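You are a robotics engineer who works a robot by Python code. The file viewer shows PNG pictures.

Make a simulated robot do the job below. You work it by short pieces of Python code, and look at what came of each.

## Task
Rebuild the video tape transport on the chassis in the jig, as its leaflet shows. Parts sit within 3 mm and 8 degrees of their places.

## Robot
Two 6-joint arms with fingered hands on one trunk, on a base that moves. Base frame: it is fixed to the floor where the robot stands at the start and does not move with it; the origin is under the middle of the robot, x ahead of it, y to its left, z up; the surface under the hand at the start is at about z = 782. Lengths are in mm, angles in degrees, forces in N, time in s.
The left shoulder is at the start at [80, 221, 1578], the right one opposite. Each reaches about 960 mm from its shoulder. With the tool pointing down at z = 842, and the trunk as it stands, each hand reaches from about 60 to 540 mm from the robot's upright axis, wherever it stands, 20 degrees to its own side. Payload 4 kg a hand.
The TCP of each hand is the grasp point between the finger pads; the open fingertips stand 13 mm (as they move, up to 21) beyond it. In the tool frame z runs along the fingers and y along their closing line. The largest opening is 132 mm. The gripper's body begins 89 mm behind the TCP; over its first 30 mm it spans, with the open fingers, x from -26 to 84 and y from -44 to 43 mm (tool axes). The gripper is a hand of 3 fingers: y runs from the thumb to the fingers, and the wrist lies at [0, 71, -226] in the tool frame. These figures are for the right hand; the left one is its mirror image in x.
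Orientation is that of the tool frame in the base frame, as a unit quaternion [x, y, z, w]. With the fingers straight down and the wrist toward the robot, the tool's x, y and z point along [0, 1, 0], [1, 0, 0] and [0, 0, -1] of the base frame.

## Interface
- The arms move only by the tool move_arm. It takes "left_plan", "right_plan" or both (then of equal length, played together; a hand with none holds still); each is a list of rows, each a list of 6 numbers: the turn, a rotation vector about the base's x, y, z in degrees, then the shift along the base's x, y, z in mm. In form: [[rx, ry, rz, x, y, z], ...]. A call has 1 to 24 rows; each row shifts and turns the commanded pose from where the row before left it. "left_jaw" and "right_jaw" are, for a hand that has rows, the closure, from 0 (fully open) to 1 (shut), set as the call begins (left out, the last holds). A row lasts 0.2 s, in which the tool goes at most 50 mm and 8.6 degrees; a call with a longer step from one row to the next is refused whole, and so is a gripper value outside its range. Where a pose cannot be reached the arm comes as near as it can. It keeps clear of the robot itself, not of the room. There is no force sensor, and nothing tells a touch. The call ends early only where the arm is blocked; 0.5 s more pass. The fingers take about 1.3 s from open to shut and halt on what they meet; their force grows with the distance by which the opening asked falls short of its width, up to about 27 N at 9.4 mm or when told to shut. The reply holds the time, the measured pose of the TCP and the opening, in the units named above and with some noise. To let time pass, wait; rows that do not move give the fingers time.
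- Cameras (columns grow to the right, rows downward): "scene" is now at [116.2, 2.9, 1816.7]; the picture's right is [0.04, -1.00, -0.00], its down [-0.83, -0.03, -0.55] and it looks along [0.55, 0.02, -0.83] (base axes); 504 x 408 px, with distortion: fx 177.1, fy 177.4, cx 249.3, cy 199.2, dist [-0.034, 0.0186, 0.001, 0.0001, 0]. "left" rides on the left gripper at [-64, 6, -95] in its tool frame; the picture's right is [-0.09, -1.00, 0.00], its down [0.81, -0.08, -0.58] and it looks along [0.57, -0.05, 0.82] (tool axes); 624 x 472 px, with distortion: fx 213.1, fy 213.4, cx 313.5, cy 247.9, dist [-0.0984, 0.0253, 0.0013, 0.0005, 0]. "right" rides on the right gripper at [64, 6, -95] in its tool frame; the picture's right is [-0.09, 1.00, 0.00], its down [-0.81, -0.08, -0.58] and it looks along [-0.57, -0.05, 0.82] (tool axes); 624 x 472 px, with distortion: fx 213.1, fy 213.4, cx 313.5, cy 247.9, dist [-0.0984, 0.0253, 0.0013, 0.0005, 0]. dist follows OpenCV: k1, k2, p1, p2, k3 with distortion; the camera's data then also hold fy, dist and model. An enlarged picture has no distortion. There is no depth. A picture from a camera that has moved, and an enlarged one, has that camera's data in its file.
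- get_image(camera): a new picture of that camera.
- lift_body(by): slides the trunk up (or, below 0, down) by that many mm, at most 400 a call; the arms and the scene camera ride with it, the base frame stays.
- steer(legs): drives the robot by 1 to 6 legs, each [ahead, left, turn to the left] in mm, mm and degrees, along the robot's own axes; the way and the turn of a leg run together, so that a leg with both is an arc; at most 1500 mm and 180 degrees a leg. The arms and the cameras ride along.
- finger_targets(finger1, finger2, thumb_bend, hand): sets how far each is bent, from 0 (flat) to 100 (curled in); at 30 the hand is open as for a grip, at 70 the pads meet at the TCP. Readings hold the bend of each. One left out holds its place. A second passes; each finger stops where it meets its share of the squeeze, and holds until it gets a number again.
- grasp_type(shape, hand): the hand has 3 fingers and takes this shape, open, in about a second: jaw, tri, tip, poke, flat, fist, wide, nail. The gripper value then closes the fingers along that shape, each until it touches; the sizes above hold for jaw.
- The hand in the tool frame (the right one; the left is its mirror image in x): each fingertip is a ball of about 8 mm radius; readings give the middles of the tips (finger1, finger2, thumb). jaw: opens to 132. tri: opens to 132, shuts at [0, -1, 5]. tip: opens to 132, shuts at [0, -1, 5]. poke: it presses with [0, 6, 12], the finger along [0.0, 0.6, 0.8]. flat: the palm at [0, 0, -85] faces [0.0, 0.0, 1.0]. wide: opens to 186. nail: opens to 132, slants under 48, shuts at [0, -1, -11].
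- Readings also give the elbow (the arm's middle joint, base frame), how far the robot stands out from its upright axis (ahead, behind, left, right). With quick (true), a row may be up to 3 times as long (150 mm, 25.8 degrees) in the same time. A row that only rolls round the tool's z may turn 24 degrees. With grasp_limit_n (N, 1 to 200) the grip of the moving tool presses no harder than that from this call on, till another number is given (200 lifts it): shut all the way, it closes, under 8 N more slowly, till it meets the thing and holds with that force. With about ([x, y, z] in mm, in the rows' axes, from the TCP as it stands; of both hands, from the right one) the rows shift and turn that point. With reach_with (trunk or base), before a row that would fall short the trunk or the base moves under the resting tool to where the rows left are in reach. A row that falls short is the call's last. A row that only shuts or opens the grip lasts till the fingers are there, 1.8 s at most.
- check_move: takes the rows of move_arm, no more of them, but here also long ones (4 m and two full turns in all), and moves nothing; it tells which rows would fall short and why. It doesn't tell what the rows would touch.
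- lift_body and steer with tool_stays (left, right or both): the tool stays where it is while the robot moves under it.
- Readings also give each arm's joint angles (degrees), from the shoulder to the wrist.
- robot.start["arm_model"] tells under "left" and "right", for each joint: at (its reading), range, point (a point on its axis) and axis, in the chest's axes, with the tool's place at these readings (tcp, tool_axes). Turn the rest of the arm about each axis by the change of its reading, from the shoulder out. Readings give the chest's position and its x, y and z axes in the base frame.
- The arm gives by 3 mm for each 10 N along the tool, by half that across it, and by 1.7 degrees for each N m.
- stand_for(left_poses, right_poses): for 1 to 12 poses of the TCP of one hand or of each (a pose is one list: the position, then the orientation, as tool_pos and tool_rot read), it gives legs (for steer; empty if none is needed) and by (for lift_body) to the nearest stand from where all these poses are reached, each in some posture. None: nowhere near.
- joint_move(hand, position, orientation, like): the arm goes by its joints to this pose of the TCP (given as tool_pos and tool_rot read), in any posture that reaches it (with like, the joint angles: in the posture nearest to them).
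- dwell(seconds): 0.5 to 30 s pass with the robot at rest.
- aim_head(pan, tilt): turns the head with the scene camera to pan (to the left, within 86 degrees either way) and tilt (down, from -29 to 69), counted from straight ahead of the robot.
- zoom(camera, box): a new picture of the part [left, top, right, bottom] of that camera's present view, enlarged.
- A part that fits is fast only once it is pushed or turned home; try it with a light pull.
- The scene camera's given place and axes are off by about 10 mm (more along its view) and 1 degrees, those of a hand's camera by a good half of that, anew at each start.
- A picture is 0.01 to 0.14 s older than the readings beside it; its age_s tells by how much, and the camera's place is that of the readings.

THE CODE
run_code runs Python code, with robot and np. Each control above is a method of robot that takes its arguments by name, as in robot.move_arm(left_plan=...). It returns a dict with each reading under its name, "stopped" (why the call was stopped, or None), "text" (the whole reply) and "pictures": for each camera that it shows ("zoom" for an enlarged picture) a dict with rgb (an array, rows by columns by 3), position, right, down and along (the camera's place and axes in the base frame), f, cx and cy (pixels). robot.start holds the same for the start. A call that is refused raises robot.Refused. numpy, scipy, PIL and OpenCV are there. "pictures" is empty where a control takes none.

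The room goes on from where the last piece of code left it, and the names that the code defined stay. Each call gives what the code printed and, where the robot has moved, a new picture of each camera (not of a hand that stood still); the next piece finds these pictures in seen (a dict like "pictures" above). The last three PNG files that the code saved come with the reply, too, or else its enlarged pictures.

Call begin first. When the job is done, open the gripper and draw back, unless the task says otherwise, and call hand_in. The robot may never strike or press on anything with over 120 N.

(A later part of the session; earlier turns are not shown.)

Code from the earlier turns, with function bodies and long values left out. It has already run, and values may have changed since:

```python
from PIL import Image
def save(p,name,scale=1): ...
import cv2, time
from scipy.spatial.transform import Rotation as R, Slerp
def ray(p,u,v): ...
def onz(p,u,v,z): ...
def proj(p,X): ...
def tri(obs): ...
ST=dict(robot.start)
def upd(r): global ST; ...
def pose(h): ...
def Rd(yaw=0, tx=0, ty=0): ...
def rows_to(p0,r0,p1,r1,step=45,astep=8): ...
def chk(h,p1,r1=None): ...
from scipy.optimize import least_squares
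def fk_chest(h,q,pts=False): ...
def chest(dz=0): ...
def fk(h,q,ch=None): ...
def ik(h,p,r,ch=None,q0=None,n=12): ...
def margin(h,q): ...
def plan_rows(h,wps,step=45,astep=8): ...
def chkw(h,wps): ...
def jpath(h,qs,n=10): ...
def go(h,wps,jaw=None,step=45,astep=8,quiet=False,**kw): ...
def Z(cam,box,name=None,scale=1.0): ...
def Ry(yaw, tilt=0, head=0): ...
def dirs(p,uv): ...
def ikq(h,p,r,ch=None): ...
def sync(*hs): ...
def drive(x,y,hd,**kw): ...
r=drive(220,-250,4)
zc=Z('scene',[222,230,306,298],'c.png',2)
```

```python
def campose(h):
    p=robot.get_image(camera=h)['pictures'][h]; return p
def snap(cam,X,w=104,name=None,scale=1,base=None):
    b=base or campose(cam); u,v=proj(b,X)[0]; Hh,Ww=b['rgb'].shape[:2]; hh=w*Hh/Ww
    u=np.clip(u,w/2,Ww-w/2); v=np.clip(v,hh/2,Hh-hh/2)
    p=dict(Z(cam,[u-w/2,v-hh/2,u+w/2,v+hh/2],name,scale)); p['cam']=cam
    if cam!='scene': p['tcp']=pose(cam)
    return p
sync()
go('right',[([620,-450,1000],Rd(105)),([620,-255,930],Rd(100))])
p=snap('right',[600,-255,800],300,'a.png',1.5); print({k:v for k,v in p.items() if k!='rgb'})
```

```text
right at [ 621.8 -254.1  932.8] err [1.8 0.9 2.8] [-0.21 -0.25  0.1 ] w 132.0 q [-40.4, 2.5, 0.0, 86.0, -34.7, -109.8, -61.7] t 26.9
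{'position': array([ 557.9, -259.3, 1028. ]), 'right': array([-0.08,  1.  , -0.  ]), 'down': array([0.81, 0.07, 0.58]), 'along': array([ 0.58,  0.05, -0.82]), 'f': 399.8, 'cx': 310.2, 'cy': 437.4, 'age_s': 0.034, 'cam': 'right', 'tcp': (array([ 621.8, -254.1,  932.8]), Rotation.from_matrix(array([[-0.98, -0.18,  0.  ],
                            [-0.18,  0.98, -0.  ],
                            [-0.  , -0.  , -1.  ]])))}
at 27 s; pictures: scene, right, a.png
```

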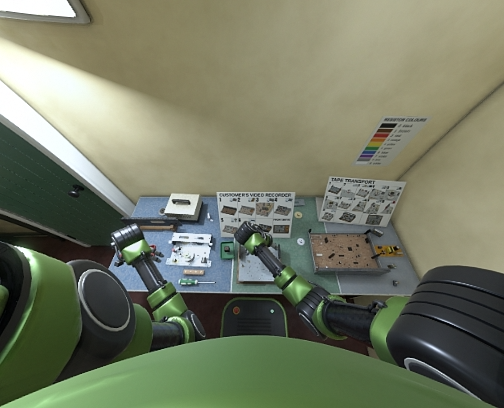

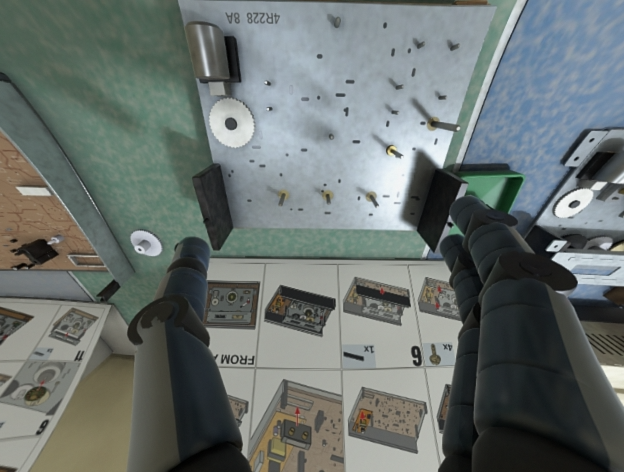

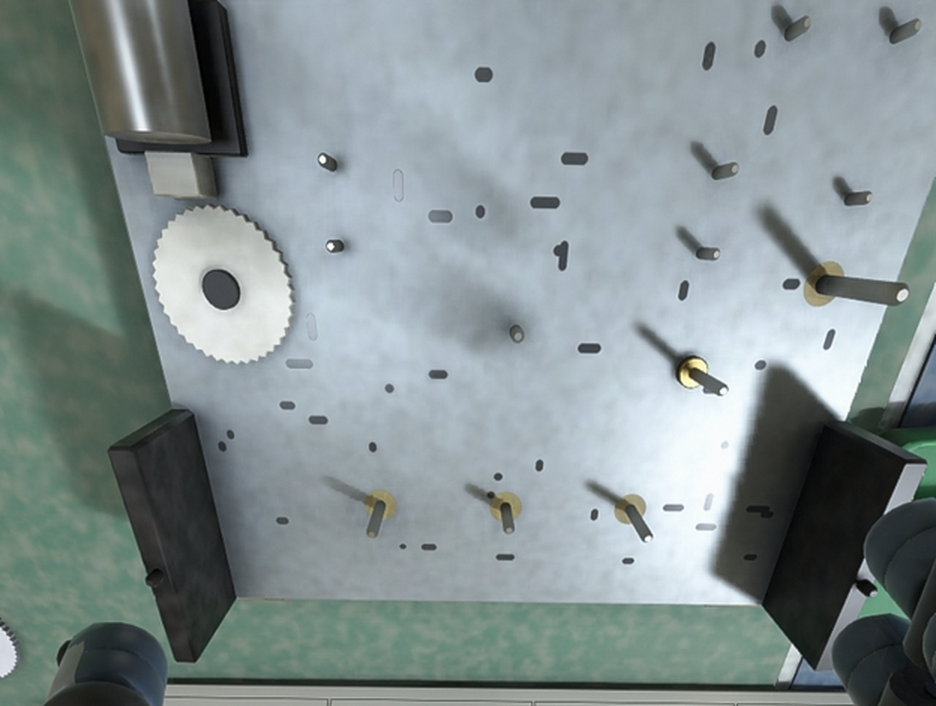

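```python
def tiles(cam,pts,w=156):
    b=campose(cam); Hh,Ww=b['rgb'].shape[:2]; uv=proj(b,pts); hh=w*Hh/Ww
    ok=(uv[:,0]>0)&(uv[:,0]<Ww)&(uv[:,1]>0)&(uv[:,1]<Hh); uv=uv[ok]
    lo=np.maximum(uv.min(0)-8,0); hi=np.minimum(uv.max(0)+8,[Ww,Hh])
    nx=max(1,int(np.ceil((hi[0]-lo[0]-12)/(w-12)))); ny=max(1,int(np.ceil((hi[1]-lo[1]-12)/(hh-12))))
    out=[]
    for x in (np.linspace(lo[0],hi[0]-w,nx) if nx>1 else [(lo[0]+hi[0]-w)/2]):
        for y in (np.linspace(lo[1],hi[1]-hh,ny) if ny>1 else [(lo[1]+hi[1]-hh)/2]):
            x=float(np.clip(x,0,Ww-w)); y=float(np.clip(y,0,Hh-hh))
            p=dict(Z(cam,[x,y,x+w,y+hh])); p['cam']=cam; out.append(p)
    return dict(cam=cam,tiles=out,base=b,tcp=pose(cam) if cam!='scene' else None)
GRID=np.array([[x,y,805] for x in np.linspace(510,690,7) for y in np.linspace(-350,-160,7)])
VR=[]
t=time.time(); VR.append(tiles('right',GRID)); print(time.time()-t,len(VR[0]['tiles']))
cal=[([640,-230,920],Rd(130)),([610,-200,930],Rd(170)),([600,-260,950],Ry(150,22,60)),([590,-300,940],Ry(120,20,-90)),([640,-255,950],Ry(100,22,0)),([570,-255,880],Rd(97)),([600,-220,960],Ry(95,22,70)),([600,-255,900],Ry(135,14,200)),([600,-255,940],Ry(70,25,20))]
for c in cal: print(ikq('right',*c))
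print(chkw('right',cal))
print(onz(p,152/1.5,577/1.5,870),proj(zc,onz(p,152/1.5,577/1.5,870))*2)
print(tri([(p,152/1.5,577/1.5),(zc,684/2,239/2)]),tri([(p,505/1.5,557/1.5),(zc,441/2,239/2)]))
```

```text
6.369387626647949 6
[-42, 3, 0, 83, -40, -91, -83]
[-47, -5, 0, 93, -36, -71, -112]
[-39, -21, 0, 108, -38, -60, -88]
[-48, 0, 0, 84, -52, -111, -80]
[-47, -4, 0, 92, -46, -103, -46]
[-45, 0, 0, 80, -30, -107, -50]
[-39, -8, 0, 102, -21, -100, -52]
[-40, 3, 0, 80, -34, -94, -94]
[-45, -10, 0, 99, -25, -106, -18]
every row is in reach
right fingertips at the last pose, as now bent (base frame): [[613.0, -182.0, 952.0], [634.0, -190.0, 959.0], [580.0, -323.0, 916.0]]
[ 648.68 -344.75  870.  ] [[637.36 257.32]]
(array([ 676.84, -372.12,  819.86]), [0.67, 0.67]) (array([ 641.23, -248.6 ,  868.85]), [9.86, 9.86])
at 27 s; pictures: scene, 085_zoom.png, 086_zoom.png, 087_zoom.png
```

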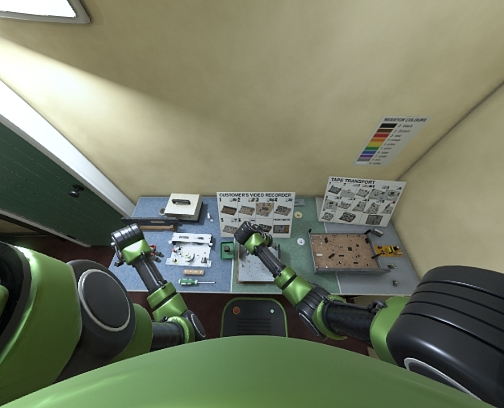

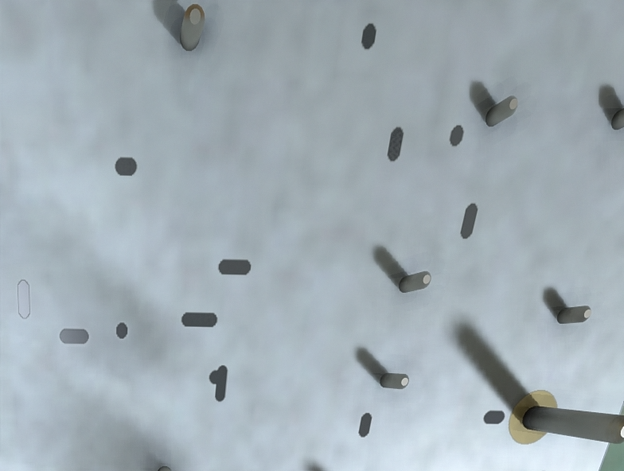

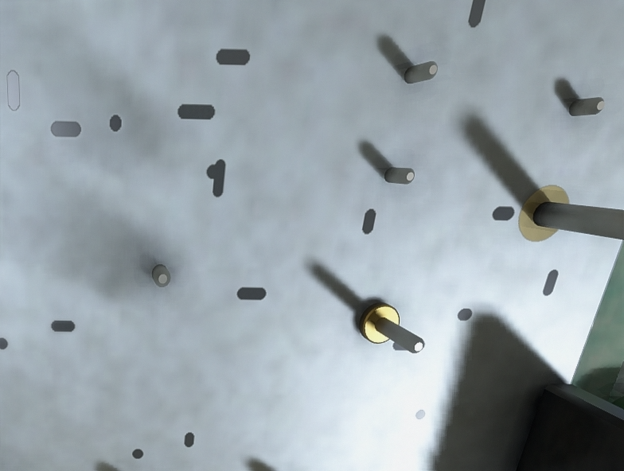

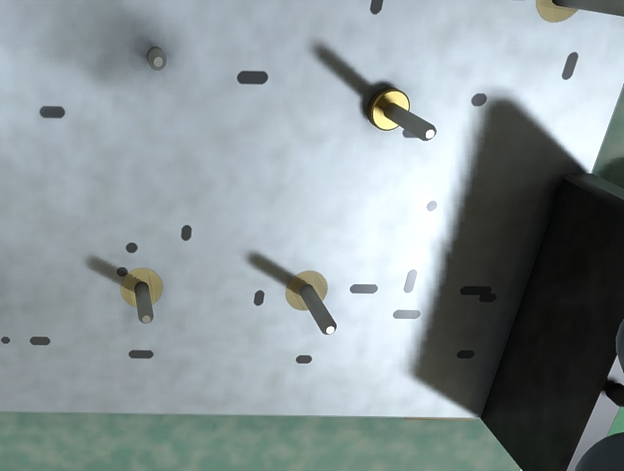

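```python
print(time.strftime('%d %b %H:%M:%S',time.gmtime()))
cal[5]=([570,-255,897],Rd(99)); cal[7]=([600,-255,920],Ry(135,14,200))
for c in cal[:5]:
    sync(); go('right',[c]); upd(robot.dwell(seconds=0.5)); VR.append(tiles('right',GRID,180))
Image.new('RGB',(8,8)).save('a.png')
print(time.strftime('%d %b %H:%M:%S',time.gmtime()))
```

```text
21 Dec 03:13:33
right at [ 639.  -231.   919.6] err [-1.  -1.  -0.4] [-0.01  0.36  0.13] w 132.0 q [-42.5, 2.4, 0.0, 83.7, -39.5, -91.3, -82.9] t 28.3
right at [ 610.6 -199.   927.8] err [ 0.6  1.  -2.2] [ 0.34  0.13 -0.3 ] w 132.0 q [-47.6, -4.6, 0.0, 93.0, -36.6, -70.8, -111.1] t 30.3
right at [ 599.9 -261.4  949.6] err [-0.1 -1.4 -0.4] [ 0.08 -0.19 -0.1 ] w 132.0 q [-39.5, -21.6, 0.0, 108.6, -37.9, -60.2, -87.0] t 32.2
right at [ 588.5 -297.8  941.3] err [-1.5  2.2  1.3] [ 0.21 -0.05  0.03] w 132.0 q [-48.5, -0.2, 0.0, 84.6, -52.2, -111.8, -79.6] t 34.7
right at [ 638.4 -257.9  949.6] err [-1.6 -2.9 -0.4] [-0.03 -0.24  0.05] w 132.0 q [-47.5, -4.5, 0.0, 93.2, -46.3, -103.4, -45.7] t 36.8
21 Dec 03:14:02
at 37 s; pictures: scene, right, a.png
```

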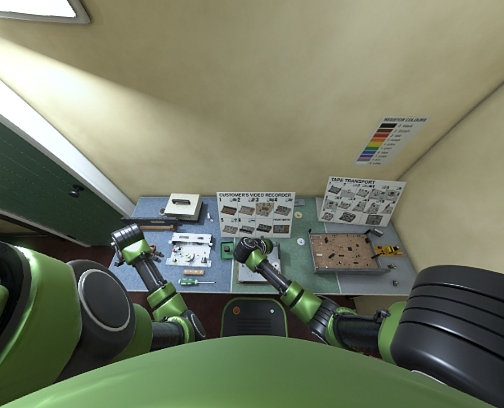

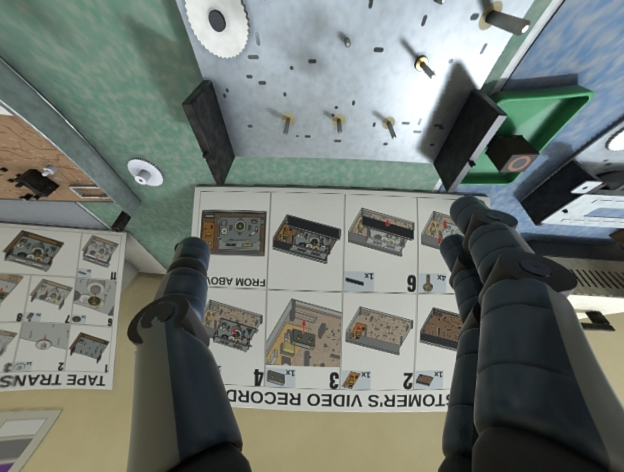

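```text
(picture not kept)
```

```python
for c in cal[5:]:
    sync(); go('right',[c]); upd(robot.dwell(seconds=0.5)); VR.append(tiles('right',GRID,180))
def ortho(V,x0,x1,y0,y1,z,res=0.25,fix=None):
    xs=np.arange(x1,x0,-res); ys=np.arange(y1,y0,-res)
    yy,xx=np.meshgrid(ys,xs); P=np.stack([xx,yy,np.full_like(xx,z)],-1).reshape(-1,3)
    out=np.zeros(xx.shape+(3,));wt=np.zeros(xx.shape+(1,))+1e-6
    for t in (V['tiles'] if 'tiles' in V else [V]):
        if fix: t=fix(t)
        Hh,Ww=t['rgb'].shape[:2]
        m=proj(t,P).reshape(xx.shape+(2,)).astype(np.float32)
        im=cv2.remap(t['rgb'],m[...,0],m[...,1],cv2.INTER_CUBIC)
        wv=np.clip(np.minimum(np.minimum(m[...,0],Ww-2-m[...,0]),np.minimum(m[...,1],Hh-2-m[...,1])),0,None)[...,None]**2
        out+=im*wv;wt+=wv
    return np.clip(out/wt,0,255).astype(np.uint8)
ims=[ortho(V,480,720,-380,-130,808,0.6) for V in VR]
Image.fromarray(np.vstack([np.hstack(ims[:4]),np.hstack(ims[4:8]),np.hstack(ims[8:]+[ims[0]*0]*2)])).save('a.png')
```

```text
right at [ 571.4 -252.   898.3] err [1.4 3.  1.3] [-0.09 -0.35  0.06] w 132.0 q [-46.0, -1.5, 0.0, 84.7, -31.2, -108.9, -52.4] t 38.4
right at [ 599.9 -220.6  959.8] err [-0.1 -0.6 -0.2] [0.04 0.43 0.22] w 132.0 q [-39.5, -7.9, 0.0, 103.0, -21.1, -101.0, -51.6] t 40.1
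right at [ 600.9 -255.6  919.2] err [ 0.9 -0.6 -0.8] [ 0.15 -0.15  0.01] w 132.0 q [-40.7, 1.9, 0.0, 84.7, -34.5, -97.0, -96.0] t 42.6
right at [ 598.3 -254.1  941.6] err [-1.7  0.9  1.6] [ 0.04  0.17 -0.16] w 132.0 q [-45.2, -10.1, 0.0, 100.2, -24.9, -106.6, -17.7] t 45.9
at 46 s; pictures: scene, right, a.png
```

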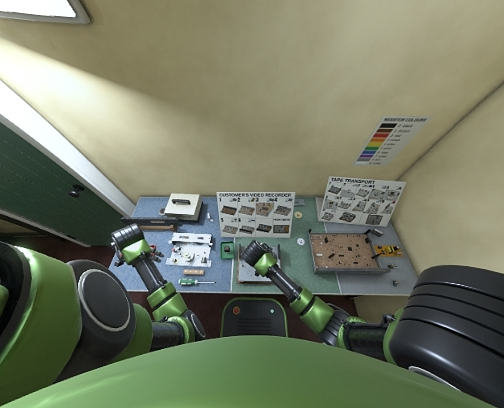

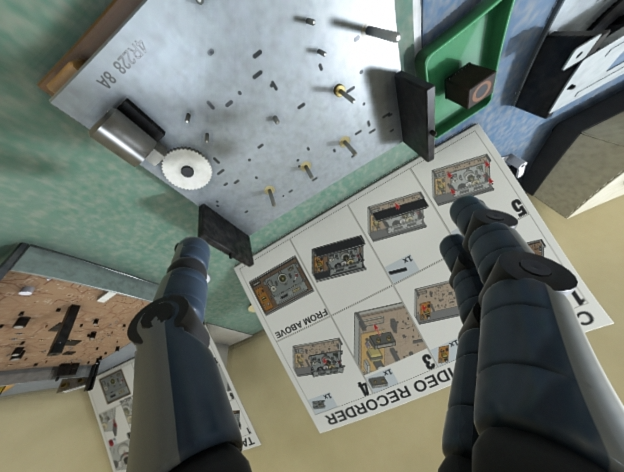

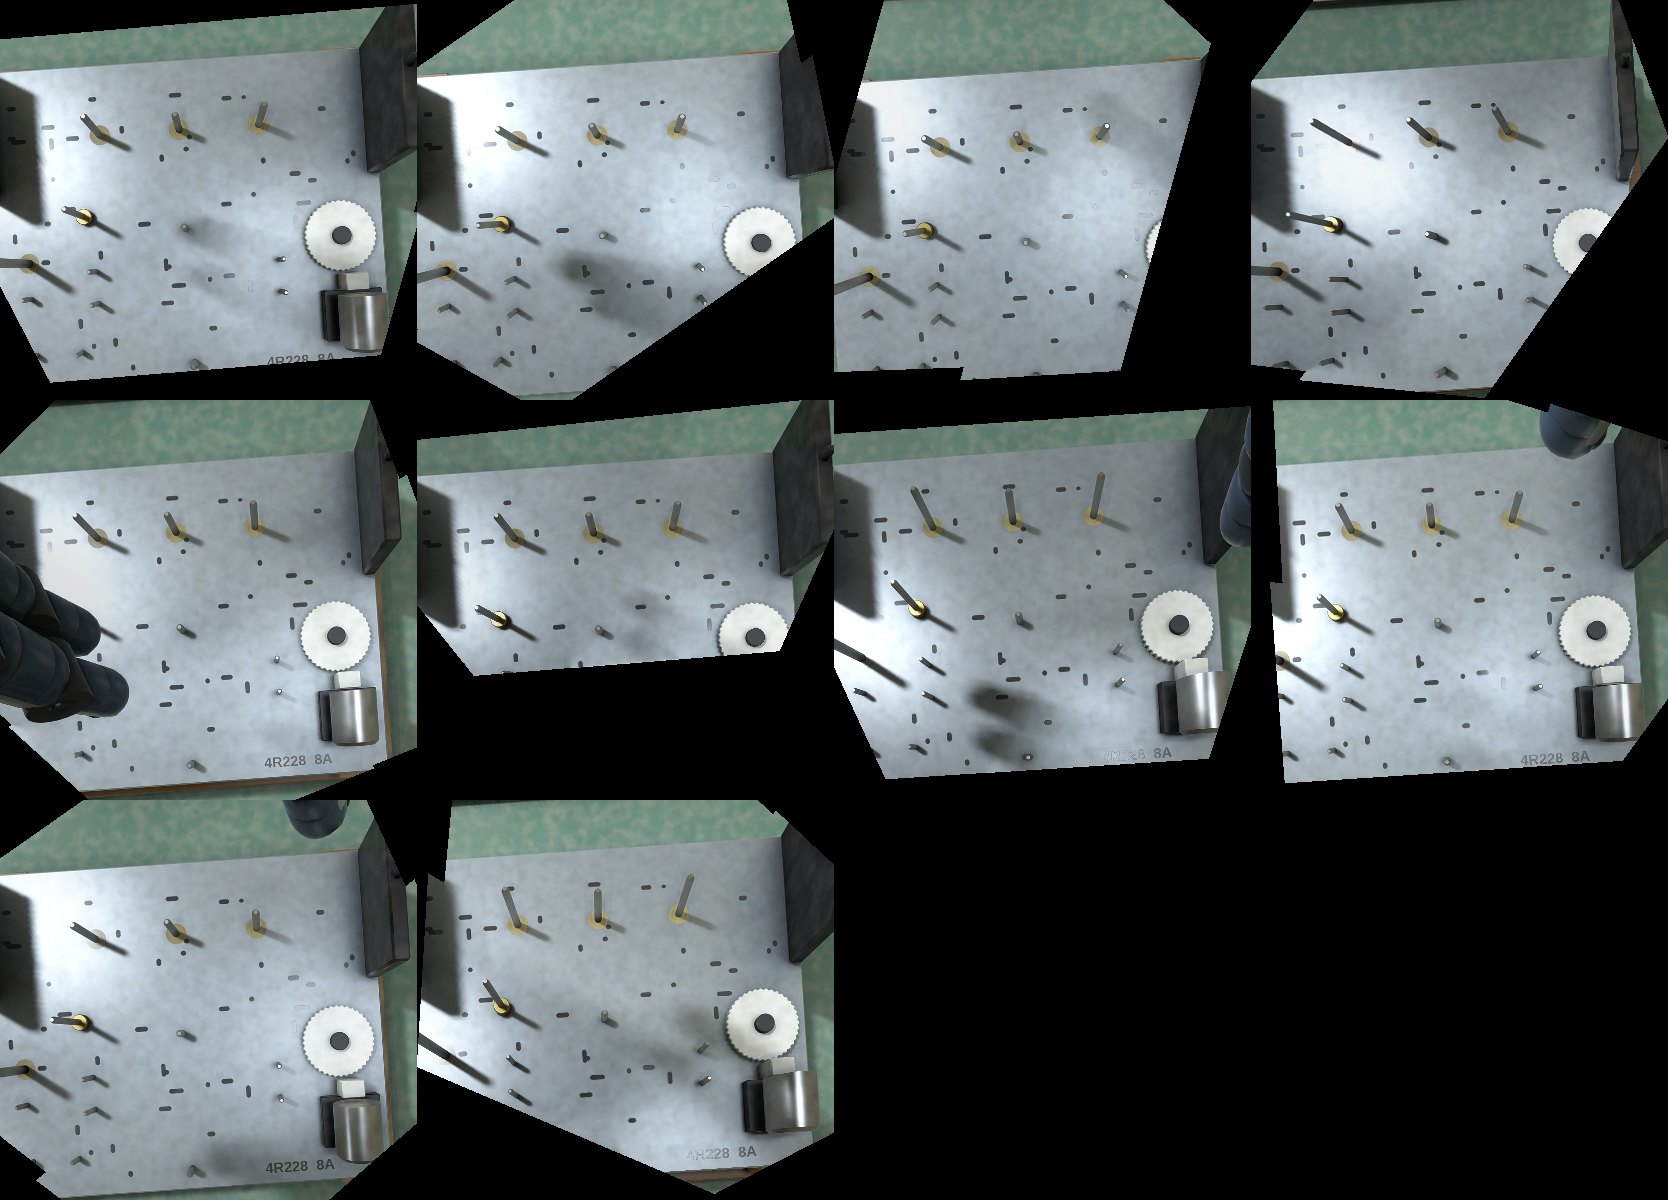

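```python
from scipy import ndimage as ndi
def blobs(V,box,z,res=0.2,fix=None):
    x0,x1,y0,y1=box; im=ortho(V,x0,x1,y0,y1,z,res,fix); g=im.astype(np.float32).mean(2)
    g=cv2.GaussianBlur(g,(0,0),0.8)
    k=int(5.5/res)|1
    bg=cv2.morphologyEx(g,cv2.MORPH_CLOSE,cv2.getStructuringElement(cv2.MORPH_ELLIPSE,(k,k)))
    d=(bg-g)/np.maximum(bg,1); lab,n=ndi.label(d>0.17); out=[]
    for i,s in enumerate(ndi.find_objects(lab)):
        m=lab[s]==i+1; A=m.sum()*res*res
        if A<2.5 or A>36: continue
        dd=d[s]*m; pk=np.percentile(dd[m],70); m2=dd>pk*0.55
        if pk<0.25 or bg[s][m].mean()<70: continue
        yy,xx=np.nonzero(m2); wv=np.clip(dd[m2]/pk,0,1); cy,cx=(yy*wv).sum()/wv.sum(),(xx*wv).sum()/wv.sum()
        ev=np.sqrt(np.linalg.eigvalsh(np.cov(np.stack([yy,xx]))+1e-9*np.eye(2)))*res
        sol=m2.sum()*res*res/(4*np.pi*ev[0]*ev[1]+1e-9)
        if sol<0.93 or ev[0]>0.95 or ev[0]<0.4: continue
        out.append([x1-(cy+s[0].start)*res,y1-(cx+s[1].start)*res,m2.sum()*res*res,ev[0],ev[1]])
    return np.array(out),im
def camR(p):
    M=np.stack([p['right'],p['down'],p['along']],1); U,_,Vt=np.linalg.svd(M); return U@Vt
def tonorm(p,X):
    c=(np.atleast_2d(X)-p['position'])@np.stack([p['right'],p['down'],p['along']],1); return c[:,:2]/c[:,2:]
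BOX=(480,700,-370,-130)
BL=[blobs(V,BOX,808) for V in VR]
print([len(b[0]) for b in BL])
def match(a,b,rad=14,tol=1.6):
    # a,b: blob arrays; returns index pairs
    best=None
    for i in range(len(a)):
        for j in range(len(b)):
            t=b[j,:2]-a[i,:2]
            if np.linalg.norm(t)>rad or abs(a[i,4]-b[j,4])>0.4: continue
            Dm=np.linalg.norm(a[:,None,:2]+t-b[None,:,:2],axis=2); sc_=np.clip(1-Dm.min(1)/(2*tol),0,1).sum()
            if best is None or sc_>best[0]: best=(sc_,t)
    P=a[:,:2]+best[1]
    for tl in (2*tol,tol,tol*0.6):
        Dm=np.linalg.norm(P[:,None]-b[None,:,:2],axis=2); j=Dm.argmin(1); ok=(Dm.min(1)<tl)&(np.abs(a[:,4]-b[j,4])<0.35)
        if ok.sum()>=5:
            M=np.linalg.lstsq(np.c_[a[ok,:2],np.ones(ok.sum())],b[j[ok],:2],rcond=None)[0]; P=np.c_[a[:,:2],np.ones(len(a))]@M
    return [(i,j[i]) for i in np.nonzero(ok)[0]],P
ref=BL[7][0].copy(); OBS=[]
for k,(b,_) in enumerate(BL):
    pairs,P=match(b,ref); print(k,len(pairs),end='; ')
    used={i for i,j in pairs}
    for i in range(len(b)):
        if i not in used and np.linalg.norm(ref[:,:2]-P[i],axis=1).min()>3:
            ref=np.vstack([ref,np.r_[P[i],b[i,2:]]]); pairs.append((i,len(ref)-1))
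    for i,j in pairs: OBS.append((k,j,tonorm(VR[k]['tiles'][0],np.r_[b[i,:2],808])[0]))
cnt=np.bincount([o[1] for o in OBS],minlength=len(ref)); keep=np.nonzero(cnt>=4)[0]; print(len(keep))
im=BL[7][1].copy()
for j in keep: cv2.circle(im,(int((-130-ref[j,1])/0.2),int((700-ref[j,0])/0.2)),22,(255,0,0),2)
Image.fromarray(im).save('a.png')
```

```text
[33, 28, 28, 31, 31, 24, 32, 35, 31, 33]
0 30; 1 26; 2 27; 3 31; 4 31; 5 22; 6 31; 7 35; 8 30; 9 30; 36
at 46 s; pictures: a.png
```

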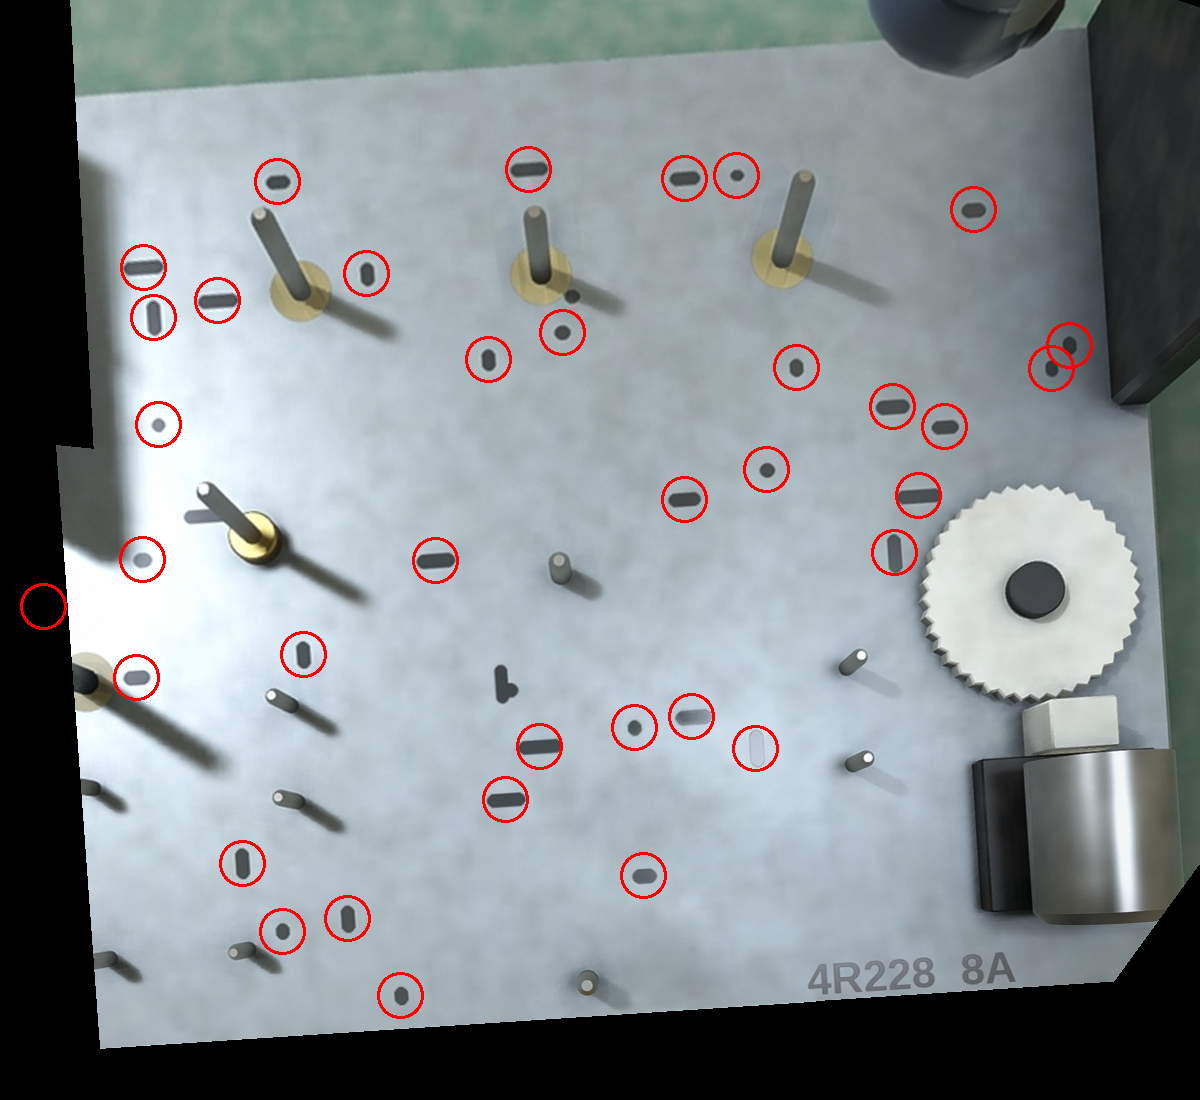

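```python
kidx={j:i for i,j in enumerate(keep)}
OB=[(k,kidx[j],n) for k,j,n in OBS if j in kidx]
ok_=np.array([o[0] for o in OB]); oj=np.array([o[1] for o in OB]); on=np.array([o[2] for o in OB])
CP=np.array([V['tiles'][0]['position'] for V in VR]); CR=np.array([camR(V['tiles'][0]) for V in VR]); TP=np.array([V['tcp'][0] for V in VR])
def unpack(x,nv): return x[:3],x[3:6],x[6],x[7:9],x[9:9+6*nv].reshape(nv,6),x[9+6*nv:].reshape(-1,2)
def resid(x,sp=0.4,sa=0.12,sf=1e-4):
    nv=len(VR); dt,dr,z,fs,pv,M=unpack(x,nv)
    Rv=R.from_rotvec(pv[:,3:],degrees=True).as_matrix()
    P=CP+CR@dt; P=TP+np.einsum('kij,kj->ki',Rv,P-TP)+pv[:,:3]
    Rm=Rv@CR@R.from_rotvec(dr,degrees=True).as_matrix()
    X=np.c_[M,np.full(len(M),z)]
    c=np.einsum('ni,nij->nj',X[oj]-P[ok_],Rm[ok_])
    e=(c[:,:2]/c[:,2:]*(1+fs)-on)*200/0.05
    return np.r_[e.ravel(),(pv[:,:3]/sp).ravel(),(pv[:,3:]/sa).ravel(),dt/6,dr/0.8,fs/sf]
x0=np.r_[np.zeros(6),808,0,0,np.zeros(6*len(VR)),ref[keep,:2].ravel()]
for sf in (0.02,1e-5):
    s=least_squares(resid,x0,loss='soft_l1',f_scale=2.5,kwargs=dict(sf=sf),x_scale='jac'); dt,dr,z,fs,pv,M=unpack(s.x,len(VR))
    e=s.fun[:2*len(OB)]*0.05; print('dt',dt,'dr',dr,'z',z,'fs',fs*100,'rms mm',e.std(),np.median(np.abs(e)))
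    cov=np.linalg.inv(s.jac.T@s.jac); print('sd',np.sqrt(np.diag(cov))[:9]); print(pv)
```

```text
dt [-7.29 -0.83  3.42] dr [0.16 0.32 0.14] z 815.5455012665653 fs [0.07 0.09] rms mm 0.029082780838739445 0.010985226071669185
sd [0.37 0.42 0.56 0.05 0.09 0.1  0.99 0.   0.  ]
[[-0.08  0.78  0.42 -0.02 -0.03  0.06]
 [-0.79  0.59 -0.47  0.01  0.02 -0.04]
 [ 0.43 -0.47 -0.18  0.11 -0.09 -0.01]
 [ 0.45 -0.25  0.42  0.    0.01 -0.01]
 [ 0.14  0.27 -0.5   0.04  0.01 -0.04]
 [ 0.86 -0.5   1.36 -0.09 -0.02 -0.03]
 [-0.68  0.95  0.36  0.05  0.02 -0.03]
 [ 0.09 -0.34 -0.48 -0.03  0.03  0.  ]
 [-0.14 -0.51 -0.89  0.03  0.02  0.04]
 [-0.29 -0.2   0.23  0.09  0.06  0.08]]
dt [-7.3  -0.75  3.49] dr [0.16 0.33 0.15] z 815.6169197591219 fs [0. 0.] rms mm 0.02934374394626348 0.011350712876813385
sd [0.37 0.41 0.55 0.05 0.09 0.1  0.99 0.   0.  ]
[[-0.07  0.78  0.41 -0.02 -0.02  0.06]
 [-0.79  0.59 -0.46  0.    0.02 -0.04]
 [ 0.42 -0.47 -0.16  0.1  -0.11 -0.01]
 [ 0.44 -0.24  0.42  0.   -0.01 -0.02]
 [ 0.18  0.25 -0.51  0.04  0.02 -0.04]
 [ 0.82 -0.51  1.39 -0.08 -0.04 -0.03]
 [-0.67  0.97  0.35  0.05  0.03 -0.03]
 [ 0.08 -0.34 -0.48 -0.01  0.02  0.01]
 [-0.15 -0.51 -0.92  0.02  0.01  0.04]
 [-0.3  -0.17  0.23  0.11  0.04  0.08]]
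at 46 s; pictures: none, as the robot has not moved
```

```python
CAL={'right':(dt.copy(),dr.copy()),'left':(np.zeros(3),np.zeros(3)),'scene':(np.zeros(3),np.zeros(3))}
ZC=float(z); MARKS=np.c_[M,ref[keep,2:]]
def setpose(p,P,Rm):
    q=dict(p); q['position']=np.array(P); q['right'],q['down'],q['along']=Rm[:,0],Rm[:,1],Rm[:,2]; return q
def cfix(p):
    if p.get('fixed'): return p
    a,b=CAL[p['cam']]; Rm=camR(p); q=setpose(p,p['position']+Rm@a,Rm@R.from_rotvec(b,degrees=True).as_matrix()); q['fixed']=True; return q
def xform(p,Rw,tw): return setpose(p,Rw@p['position']+tw,Rw@camR(p))
WR=[]
for k,V in enumerate(VR):
    Rv=R.from_rotvec(pv[k,3:],degrees=True).as_matrix()
    WR.append(dict(cam='right',tiles=[xform(cfix(t),Rv,TP[k]-Rv@TP[k]+pv[k,:3]) for t in V['tiles']]))
st=np.stack([ortho(V,470,720,-380,-120,ZC,0.25) for V in WR]).astype(float); st[st.sum(-1)<3]=np.nan
import warnings; warnings.filterwarnings('ignore')
med=np.nan_to_num(np.nanmedian(st,0)).astype(np.uint8)
def grid(im,x1,y1,res,stp=20):
    im=im.copy()
    for x in np.arange(np.floor(x1/stp)*stp,x1-im.shape[0]*res,-stp):
        v=int(round((x1-x)/res)); cv2.line(im,(0,v),(10,v),(255,0,0),1); cv2.putText(im,'%d'%x,(12,v+4),0,0.4,(255,0,0),1)
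    for y in np.arange(np.floor(y1/stp)*stp,y1-im.shape[1]*res,-stp):
        u=int(round((y1-y)/res)); cv2.line(im,(u,0),(u,10),(255,0,0),1); cv2.putText(im,'%d'%y,(u-16,22),0,0.4,(255,0,0),1)
    return im
Image.fromarray(grid(med,720,-120,0.25)).save('a.png')
```

```text
at 46 s; pictures: a.png
```

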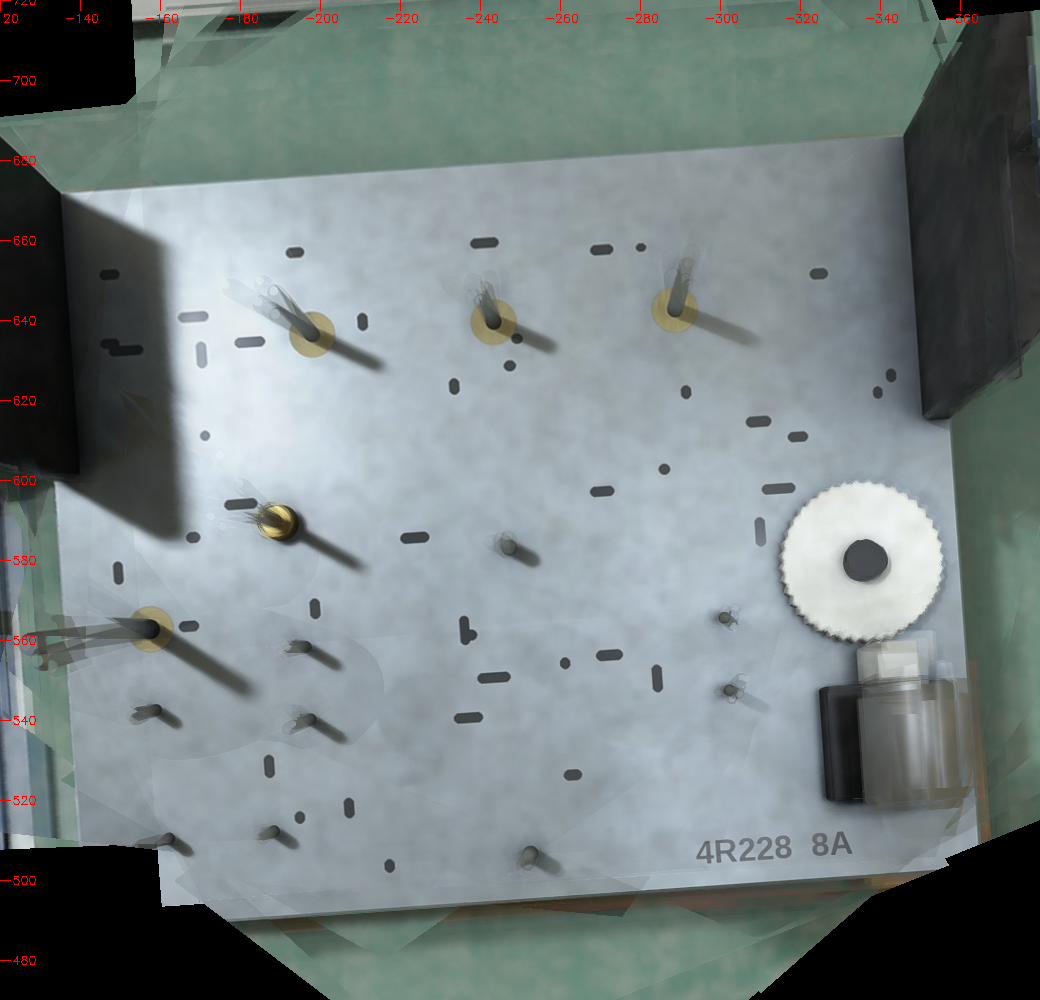

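```python
def circ(c,r,n=32,Rm=np.eye(3),a0=0,a1=360):
    a=np.radians(np.linspace(a0,a1,n,endpoint=(a1-a0<360)))
    P=np.stack([np.cos(a),np.sin(a),0*a],1)@Rm.T; T=np.stack([-np.sin(a),np.cos(a),0*a],1)@Rm.T
    return np.array(c)+r*P,T
def seg(a,b,n=10):
    a=np.array(a,float);b=np.array(b,float); s=np.linspace(0,1,n)[:,None]; return a+(b-a)*s,np.tile((b-a)/np.linalg.norm(b-a),(n,1))
def cylsil(c,r,z0,z1,o,n=8,Rm=np.eye(3)):
    c=np.array(c,float); d=Rm.T@(o-c); L=max(np.hypot(d[0],d[1]),r*1.001); a=np.arctan2(d[1],d[0]); b=np.arccos(r/L)
    return [seg(c+Rm@[r*np.cos(a+s*b),r*np.sin(a+s*b),z0],c+Rm@[r*np.cos(a+s*b),r*np.sin(a+s*b),z1],n) for s in(1,-1)]
def arc(c,r,o,side,n=20,Rm=np.eye(3),span=160):
    d=Rm.T@(o-np.array(c)); a=np.degrees(np.arctan2(d[1],d[0]))+(0 if side=='near' else 180); return circ(c,r,n,Rm,a-span/2,a+span/2)
def cat(L): return np.vstack([l[0] for l in L]),np.vstack([l[1] for l in L])
def besttile(V,X):
    ts=V['tiles'] if 'tiles' in V else [V]; best=None
    for t in ts:
        u,v=proj(t,X)[0]; Hh,Ww=t['rgb'].shape[:2]; m=min(u,Ww-u,v,Hh-v)
        if best is None or m>best[0]: best=(m,t)
    return best[1] if best[0]>8 else None
def findedges(t,P,T,k,thr=3):
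    if 'sm' not in t: t['sm']=cv2.GaussianBlur(t['rgb'].astype(np.float32),(0,0),0.8)
    uv=proj(t,P); tg=proj(t,P+0.05*T)-uv; tg/=np.linalg.norm(tg,axis=1,keepdims=True)+1e-12; nr=np.stack([-tg[:,1],tg[:,0]],1)
    s=np.arange(-k-1,k+1.01,0.5); prof=0
    for o in(-1.5,0,1.5):
        m=(uv[:,None]+nr[:,None]*s[None,:,None]+tg[:,None]*o).astype(np.float32)
        prof=prof+cv2.remap(t['sm'],m[...,0],m[...,1],cv2.INTER_LINEAR,borderMode=cv2.BORDER_REPLICATE)/3
    g=np.linalg.norm(prof[:,2:]-prof[:,:-2],axis=2)/np.sqrt(3); ss=s[1:-1]
    loc=np.zeros_like(g,bool); loc[:,1:-1]=(g[:,1:-1]>=g[:,2:])&(g[:,1:-1]>=g[:,:-2])
    sc_=np.sqrt(g)*loc*np.exp(-0.5*(ss/(k*0.9))**2); i=np.clip(sc_.argmax(1),1,len(ss)-2); n=np.arange(len(P))
    a,b,c=g[n,i-1],g[n,i],g[n,i+1]; off=np.clip(0.5*(a-c)/(a-2*b+c-1e-9),-1,1)*0.5
    Hh,Ww=t['rgb'].shape[:2]
    ok=(b>thr)&(sc_.max(1)>0)&(uv[:,0]>k+2)&(uv[:,0]<Ww-k-2)&(uv[:,1]>k+2)&(uv[:,1]<Hh-k-2)
    return uv+nr*(ss[i]+off)[:,None],nr,ok
def efit(ts,model,x0,sig=None,ks=(8,5,3,2.5),verbose=True):
    x0=np.array(x0,float); x=x0.copy(); sig=np.full(len(x),1e3) if sig is None else np.array(sig,float)
    for k in ks:
        E=[findedges(t,*model(x,t['position']),k) for t in ts]
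        def f(x):
            return np.concatenate([((proj(t,model(x,t['position'])[0])-e[0])*e[1]).sum(1)[e[2]] for t,e in zip(ts,E)]+[(x-x0)/sig])
        s=least_squares(f,x,loss='cauchy',f_scale=max(0.7,k/4)); x=s.x
    rs=s.fun[:-len(x)]; sd=np.sqrt(np.diag(np.linalg.pinv(s.jac.T@s.jac)))
    if verbose: print('fit',x,'sd',sd,'n',len(rs),'med px %.2f'%np.median(np.abs(rs)),'inl %.2f'%(np.abs(rs)<1).mean())
    return x
def draw(t,P,scale=1,col=(255,0,0),im=None,rad=1):
    if im is None: im=cv2.resize(t['rgb'],None,fx=scale,fy=scale,interpolation=cv2.INTER_CUBIC)
    for u,v in (proj(t,P)+0.5)*scale-0.5:
        if abs(u)<1e4 and abs(v)<1e4: cv2.circle(im,(int(u*16),int(v*16)),int(rad*16),col,-1,cv2.LINE_AA,4)
    return im
def crop(t,X,P=None,w=120,scale=3):
    im=draw(t,P if P is not None else np.zeros((0,3))+X,scale) if P is not None else cv2.resize(t['rgb'],None,fx=scale,fy=scale,interpolation=cv2.INTER_CUBIC)
    u,v=proj(t,X)[0]*scale; return np.array(Image.fromarray(im).crop((int(u-w*scale/2),int(v-w*scale/2),int(u-w*scale/2)+w*scale,int(v-w*scale/2)+w*scale)))
def px2w(u,v): return np.array([720-v*0.25,-120-u*0.25])
pins0=dict(reelL=(312,334),idler=(493,321),reelR=(675,309),drumB=(508,547),drumF=(529,857),gLB=(305,647),gLF=(309,720),gRB=(725,617),gRF=(730,690),armP=(150,629),armF=(155,710),headL=(167,839),headR=(274,832))
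def topscore(x,y,zs):
    out=[]
    for z in zs:
        sc_=0
        for V in WR:
            t=besttile(V,[x,y,z])
            if t is None: continue
            if 'sm' not in t: t['sm']=cv2.GaussianBlur(t['rgb'].astype(np.float32),(0,0),0.8)
            a=proj(t,circ([x,y,z],0.6,12)[0]).astype(np.float32)[None]; b=proj(t,circ([x,y,z],1.35,12)[0]).astype(np.float32)[None]
            sc_+=np.percentile(cv2.remap(t['sm'],a[...,0],a[...,1],1).mean(2)-cv2.remap(t['sm'],b[...,0],b[...,1],1).mean(2),30)
        out.append(sc_)
    return np.array(out)
def pinmodel(x,o):
    c=[x[0],x[1],0]; return cat(cylsil(c,x[3],ZC+1.5,x[2]-2.5,o,8)+[circ([x[0],x[1],x[2]],x[4],16)])
PINS={}; ims=[]
for n,uv in pins0.items():
    x,y=px2w(*uv); zs=np.arange(ZC+5,ZC+55,0.5); z=zs[topscore(x,y,zs).argmax()]
    ts=[t for t in (besttile(V,[x,y,z]) for V in WR) if t is not None]
    print(n,end=' '); f=efit(ts,pinmodel,[x,y,z,1.7,1.0],ks=(4,3,2,2)); PINS[n]=f
    t=ts[0]; ims.append(crop(t,[f[0],f[1],f[2]-5],pinmodel(f,t['position'])[0],90,3))
ims+=[ims[0]*0]*2
Image.fromarray(np.vstack([np.hstack(ims[i:i+5]) for i in(0,5,10)])).save('a.png')
```

```text
reelL fit [ 636.42 -198.    841.7     1.96    0.91] sd [0.06 0.05 0.13 0.02 0.03] n 316 med px 0.12 inl 0.98
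idler fit [ 639.55 -243.33  836.72    1.97    0.92] sd [0.06 0.03 0.13 0.02 0.03] n 319 med px 0.11 inl 0.96
reelR fit [ 642.63 -288.65  841.85    1.97    0.96] sd [0.05 0.02 0.12 0.02 0.03] n 317 med px 0.10 inl 0.97
drumB fit [ 583.16 -247.23  825.54    2.02    0.94] sd [0.02 0.02 0.13 0.02 0.02] n 313 med px 0.11 inl 0.97
drumF fit [ 506.67 -252.52  825.6     1.98    0.97] sd [0.03 0.03 0.17 0.02 0.02] n 181 med px 0.11 inl 0.95
gLB fit [ 558.38 -196.3   828.58    1.47    0.68] sd [0.02 0.04 0.12 0.02 0.03] n 254 med px 0.10 inl 0.96
gLF fit [ 540.26 -197.56  838.16    1.47    2.25] sd [0.03 0.05 0.31 0.02 0.1 ] n 104 med px 0.19 inl 0.86
gRB fit [ 565.64 -301.03  828.52    1.48    0.7 ] sd [0.02 0.02 0.11 0.02 0.02] n 288 med px 0.10 inl 1.00
gRF fit [ 547.53 -302.27  828.49    1.49    0.71] sd [0.02 0.02 0.09 0.02 0.02] n 288 med px 0.08 inl 1.00
armP fit [ 562.75 -157.58  854.95    2.47    1.19] sd [0.05 0.19 0.25 0.04 0.05] n 124 med px 0.15 inl 0.96
armF fit [ 542.66 -159.09  855.01    1.46    3.12] sd [0.17 0.48 0.66 0.11 0.26] n 13 med px 0.11 inl 0.92
headL fit [ 510.25 -161.75  820.62    1.7     1.  ] sd [1000. 1000. 1000. 1000. 1000.] n 0 med px nan inl nan
Traceback (most recent call last):
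  File "code34", line 73, in <module>
    t=ts[0]; ims.append(crop(t,[f[0],f[1],f[2]-5],pinmodel(f,t['position'])[0],90,3))
      ~~^^^
IndexError: list index out of range
at 46 s; pictures: none, as the robot has not moved
```

```python
ims=[]
for n,uv in pins0.items():
    if n in('gLF','armF','headL','headR'):
        x,y=px2w(*uv); zs=np.arange(ZC+6,ZC+15,0.5); z=zs[topscore(x,y,zs).argmax()]
        ts=[t for t in (besttile(V,[x,y,z]) for V in WR) if t is not None]
        print(n,z,len(ts),end=' ')
        if not ts: continue
        PINS[n]=efit(ts,pinmodel,[x,y,z,1.5,0.7],ks=(4,3,2,2))
    f=PINS[n]; ts=[t for t in (besttile(V,f[:3]) for V in WR) if t is not None]
    t=ts[0]; ims.append(crop(t,[f[0],f[1],f[2]-5],pinmodel(f,t['position'])[0],90,3))
ims+=[ims[0]*0]*5
Image.fromarray(np.vstack([np.hstack(ims[i:i+5]) for i in(0,5,10)])).save('a.png')
d=PINS['reelL'][:2]-PINS['reelR'][:2]; TH=np.degrees(np.arctan2(-d[0],d[1])); print('chassis yaw',TH)
RC=R.from_euler('z',TH,degrees=True)
for n,f in PINS.items(): print(n,RC.inv().apply(f[:3]-np.r_[PINS['idler'][:2],ZC]))
```

```text
gLF 830.1169197591219 9 fit [ 540.25 -197.57  828.62    1.48    0.69] sd [0.02 0.03 0.1  0.02 0.02] n 255 med px 0.11 inl 0.96
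armF 827.6169197591219 7 fit [ 542.64 -158.89  826.74    1.46    0.  ] sd [0.03 0.08 0.15 0.03 0.05] n 184 med px 0.17 inl 0.87
headL 821.6169197591219 0 headR 827.6169197591219 7 fit [ 512.3  -188.32  826.37    1.47    0.37] sd [0.03 0.07 0.23 0.02 0.07] n 158 med px 0.20 inl 0.87
chassis yaw 3.9229695694269546
reelL [-0.02 45.45 26.08]
idler [ 0.   0.  21.1]
reelR [ -0.02 -45.42  26.24]
drumB [-56.53  -0.03   9.92]
drumF [-133.19   -0.07    9.99]
gLB [-77.76  52.48  12.96]
gLF [-95.94  52.45  13.  ]
gRB [-77.69 -52.51  12.9 ]
gRF [-95.84 -52.5   12.88]
armP [-70.76  90.8   39.33]
armF [-90.91  90.87  11.12]
headL [-123.42   90.24    5.  ]
headR [-123.19   63.59   10.76]
at 46 s; pictures: a.png
```

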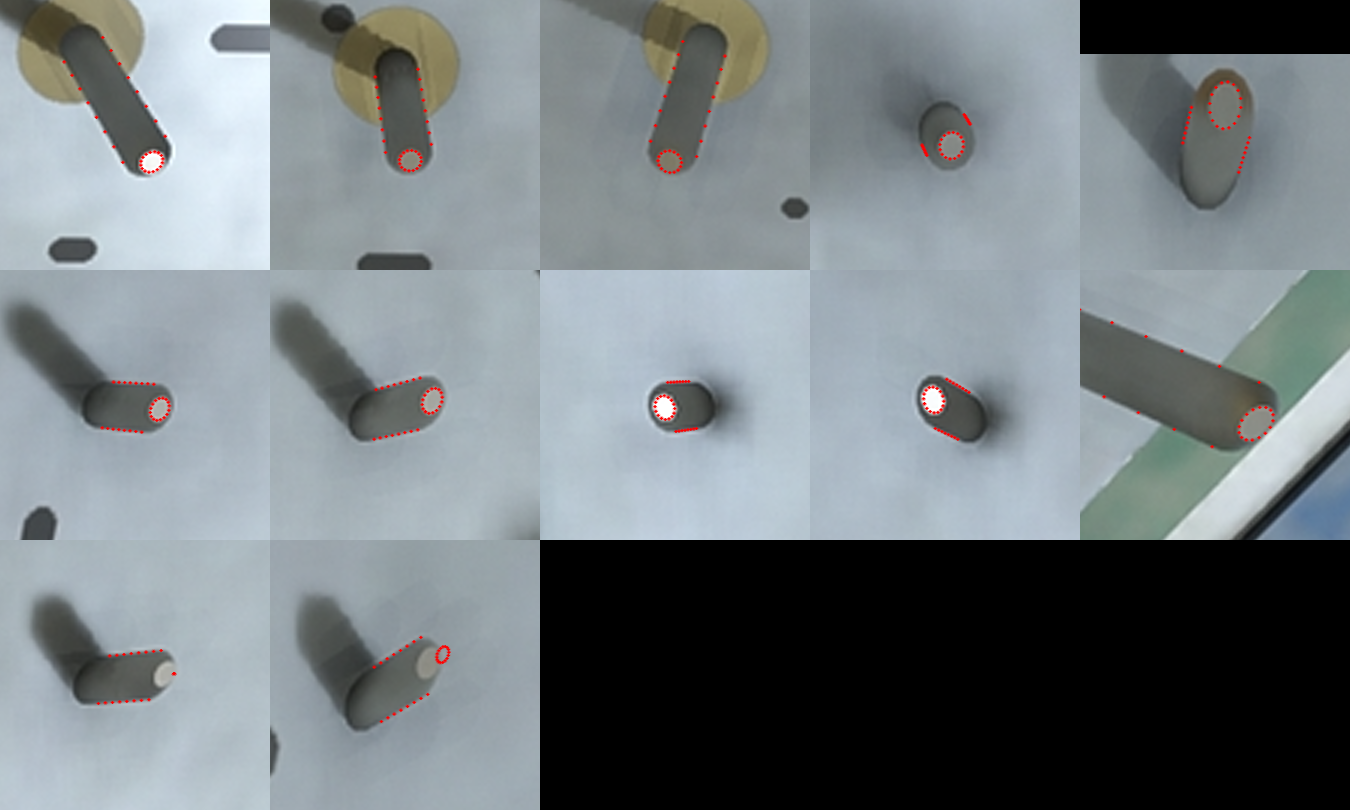

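```python
def look(h,wps,X,w=104):
    sync(h); go(h,wps); upd(robot.dwell(seconds=0.5)); b=campose(h); b=dict(b); b['cam']=h
    Xs=X if isinstance(X[0],(list,tuple,np.ndarray)) else [X]
    out=[cfix(snap(h,x,w,base=cfix(b))) for x in Xs]
    return out if len(Xs)>1 else out[0]
G0=[745,-482,790]
ps=[([640,-400,980],Rd(100)),([730,-480,930],Rd(96))]
print(chkw('right',ps+[([730,-480,930],Rd(150)),([740,-470,900],Ry(94,15,4))]))
g1=look('right',ps,G0); save(g1,'a.png')
g2=look('right',[([740,-480,940],Rd(140))],G0); save(g2,'b.png')
g3=look('right',[([690,-475,950],Ry(96,15,4))],G0); save(g3,'c.png')
```

```text
every row is in reach
right fingertips at the last pose, as now bent (base frame): [[723.0, -397.0, 893.0], [746.0, -395.0, 899.0], [744.0, -545.0, 897.0]]
right at [ 729.1 -482.3  930.3] err [-0.9 -2.3  0.3] [0.57 0.03 0.07] w 132.0 q [-2.8, 3.3, 0.0, 84.7, -39.5, -88.8, -88.2] t 48.5
right at [ 741.3 -478.4  940.3] err [1.3 1.6 0.3] [-0.21 -0.1  -0.2 ] w 132.0 q [-0.6, -2.8, 0.0, 93.1, -30.8, -62.9, -127.8] t 51.5
right at [ 690.  -475.7  949.1] err [ 0.  -0.7 -0.9] [-0.02 -0.17  0.01] w 132.0 q [-5.9, -11.7, 0.0, 101.8, -42.1, -81.0, -77.3] t 53.8
at 54 s; pictures: scene, right, a.png, b.png, c.png
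```

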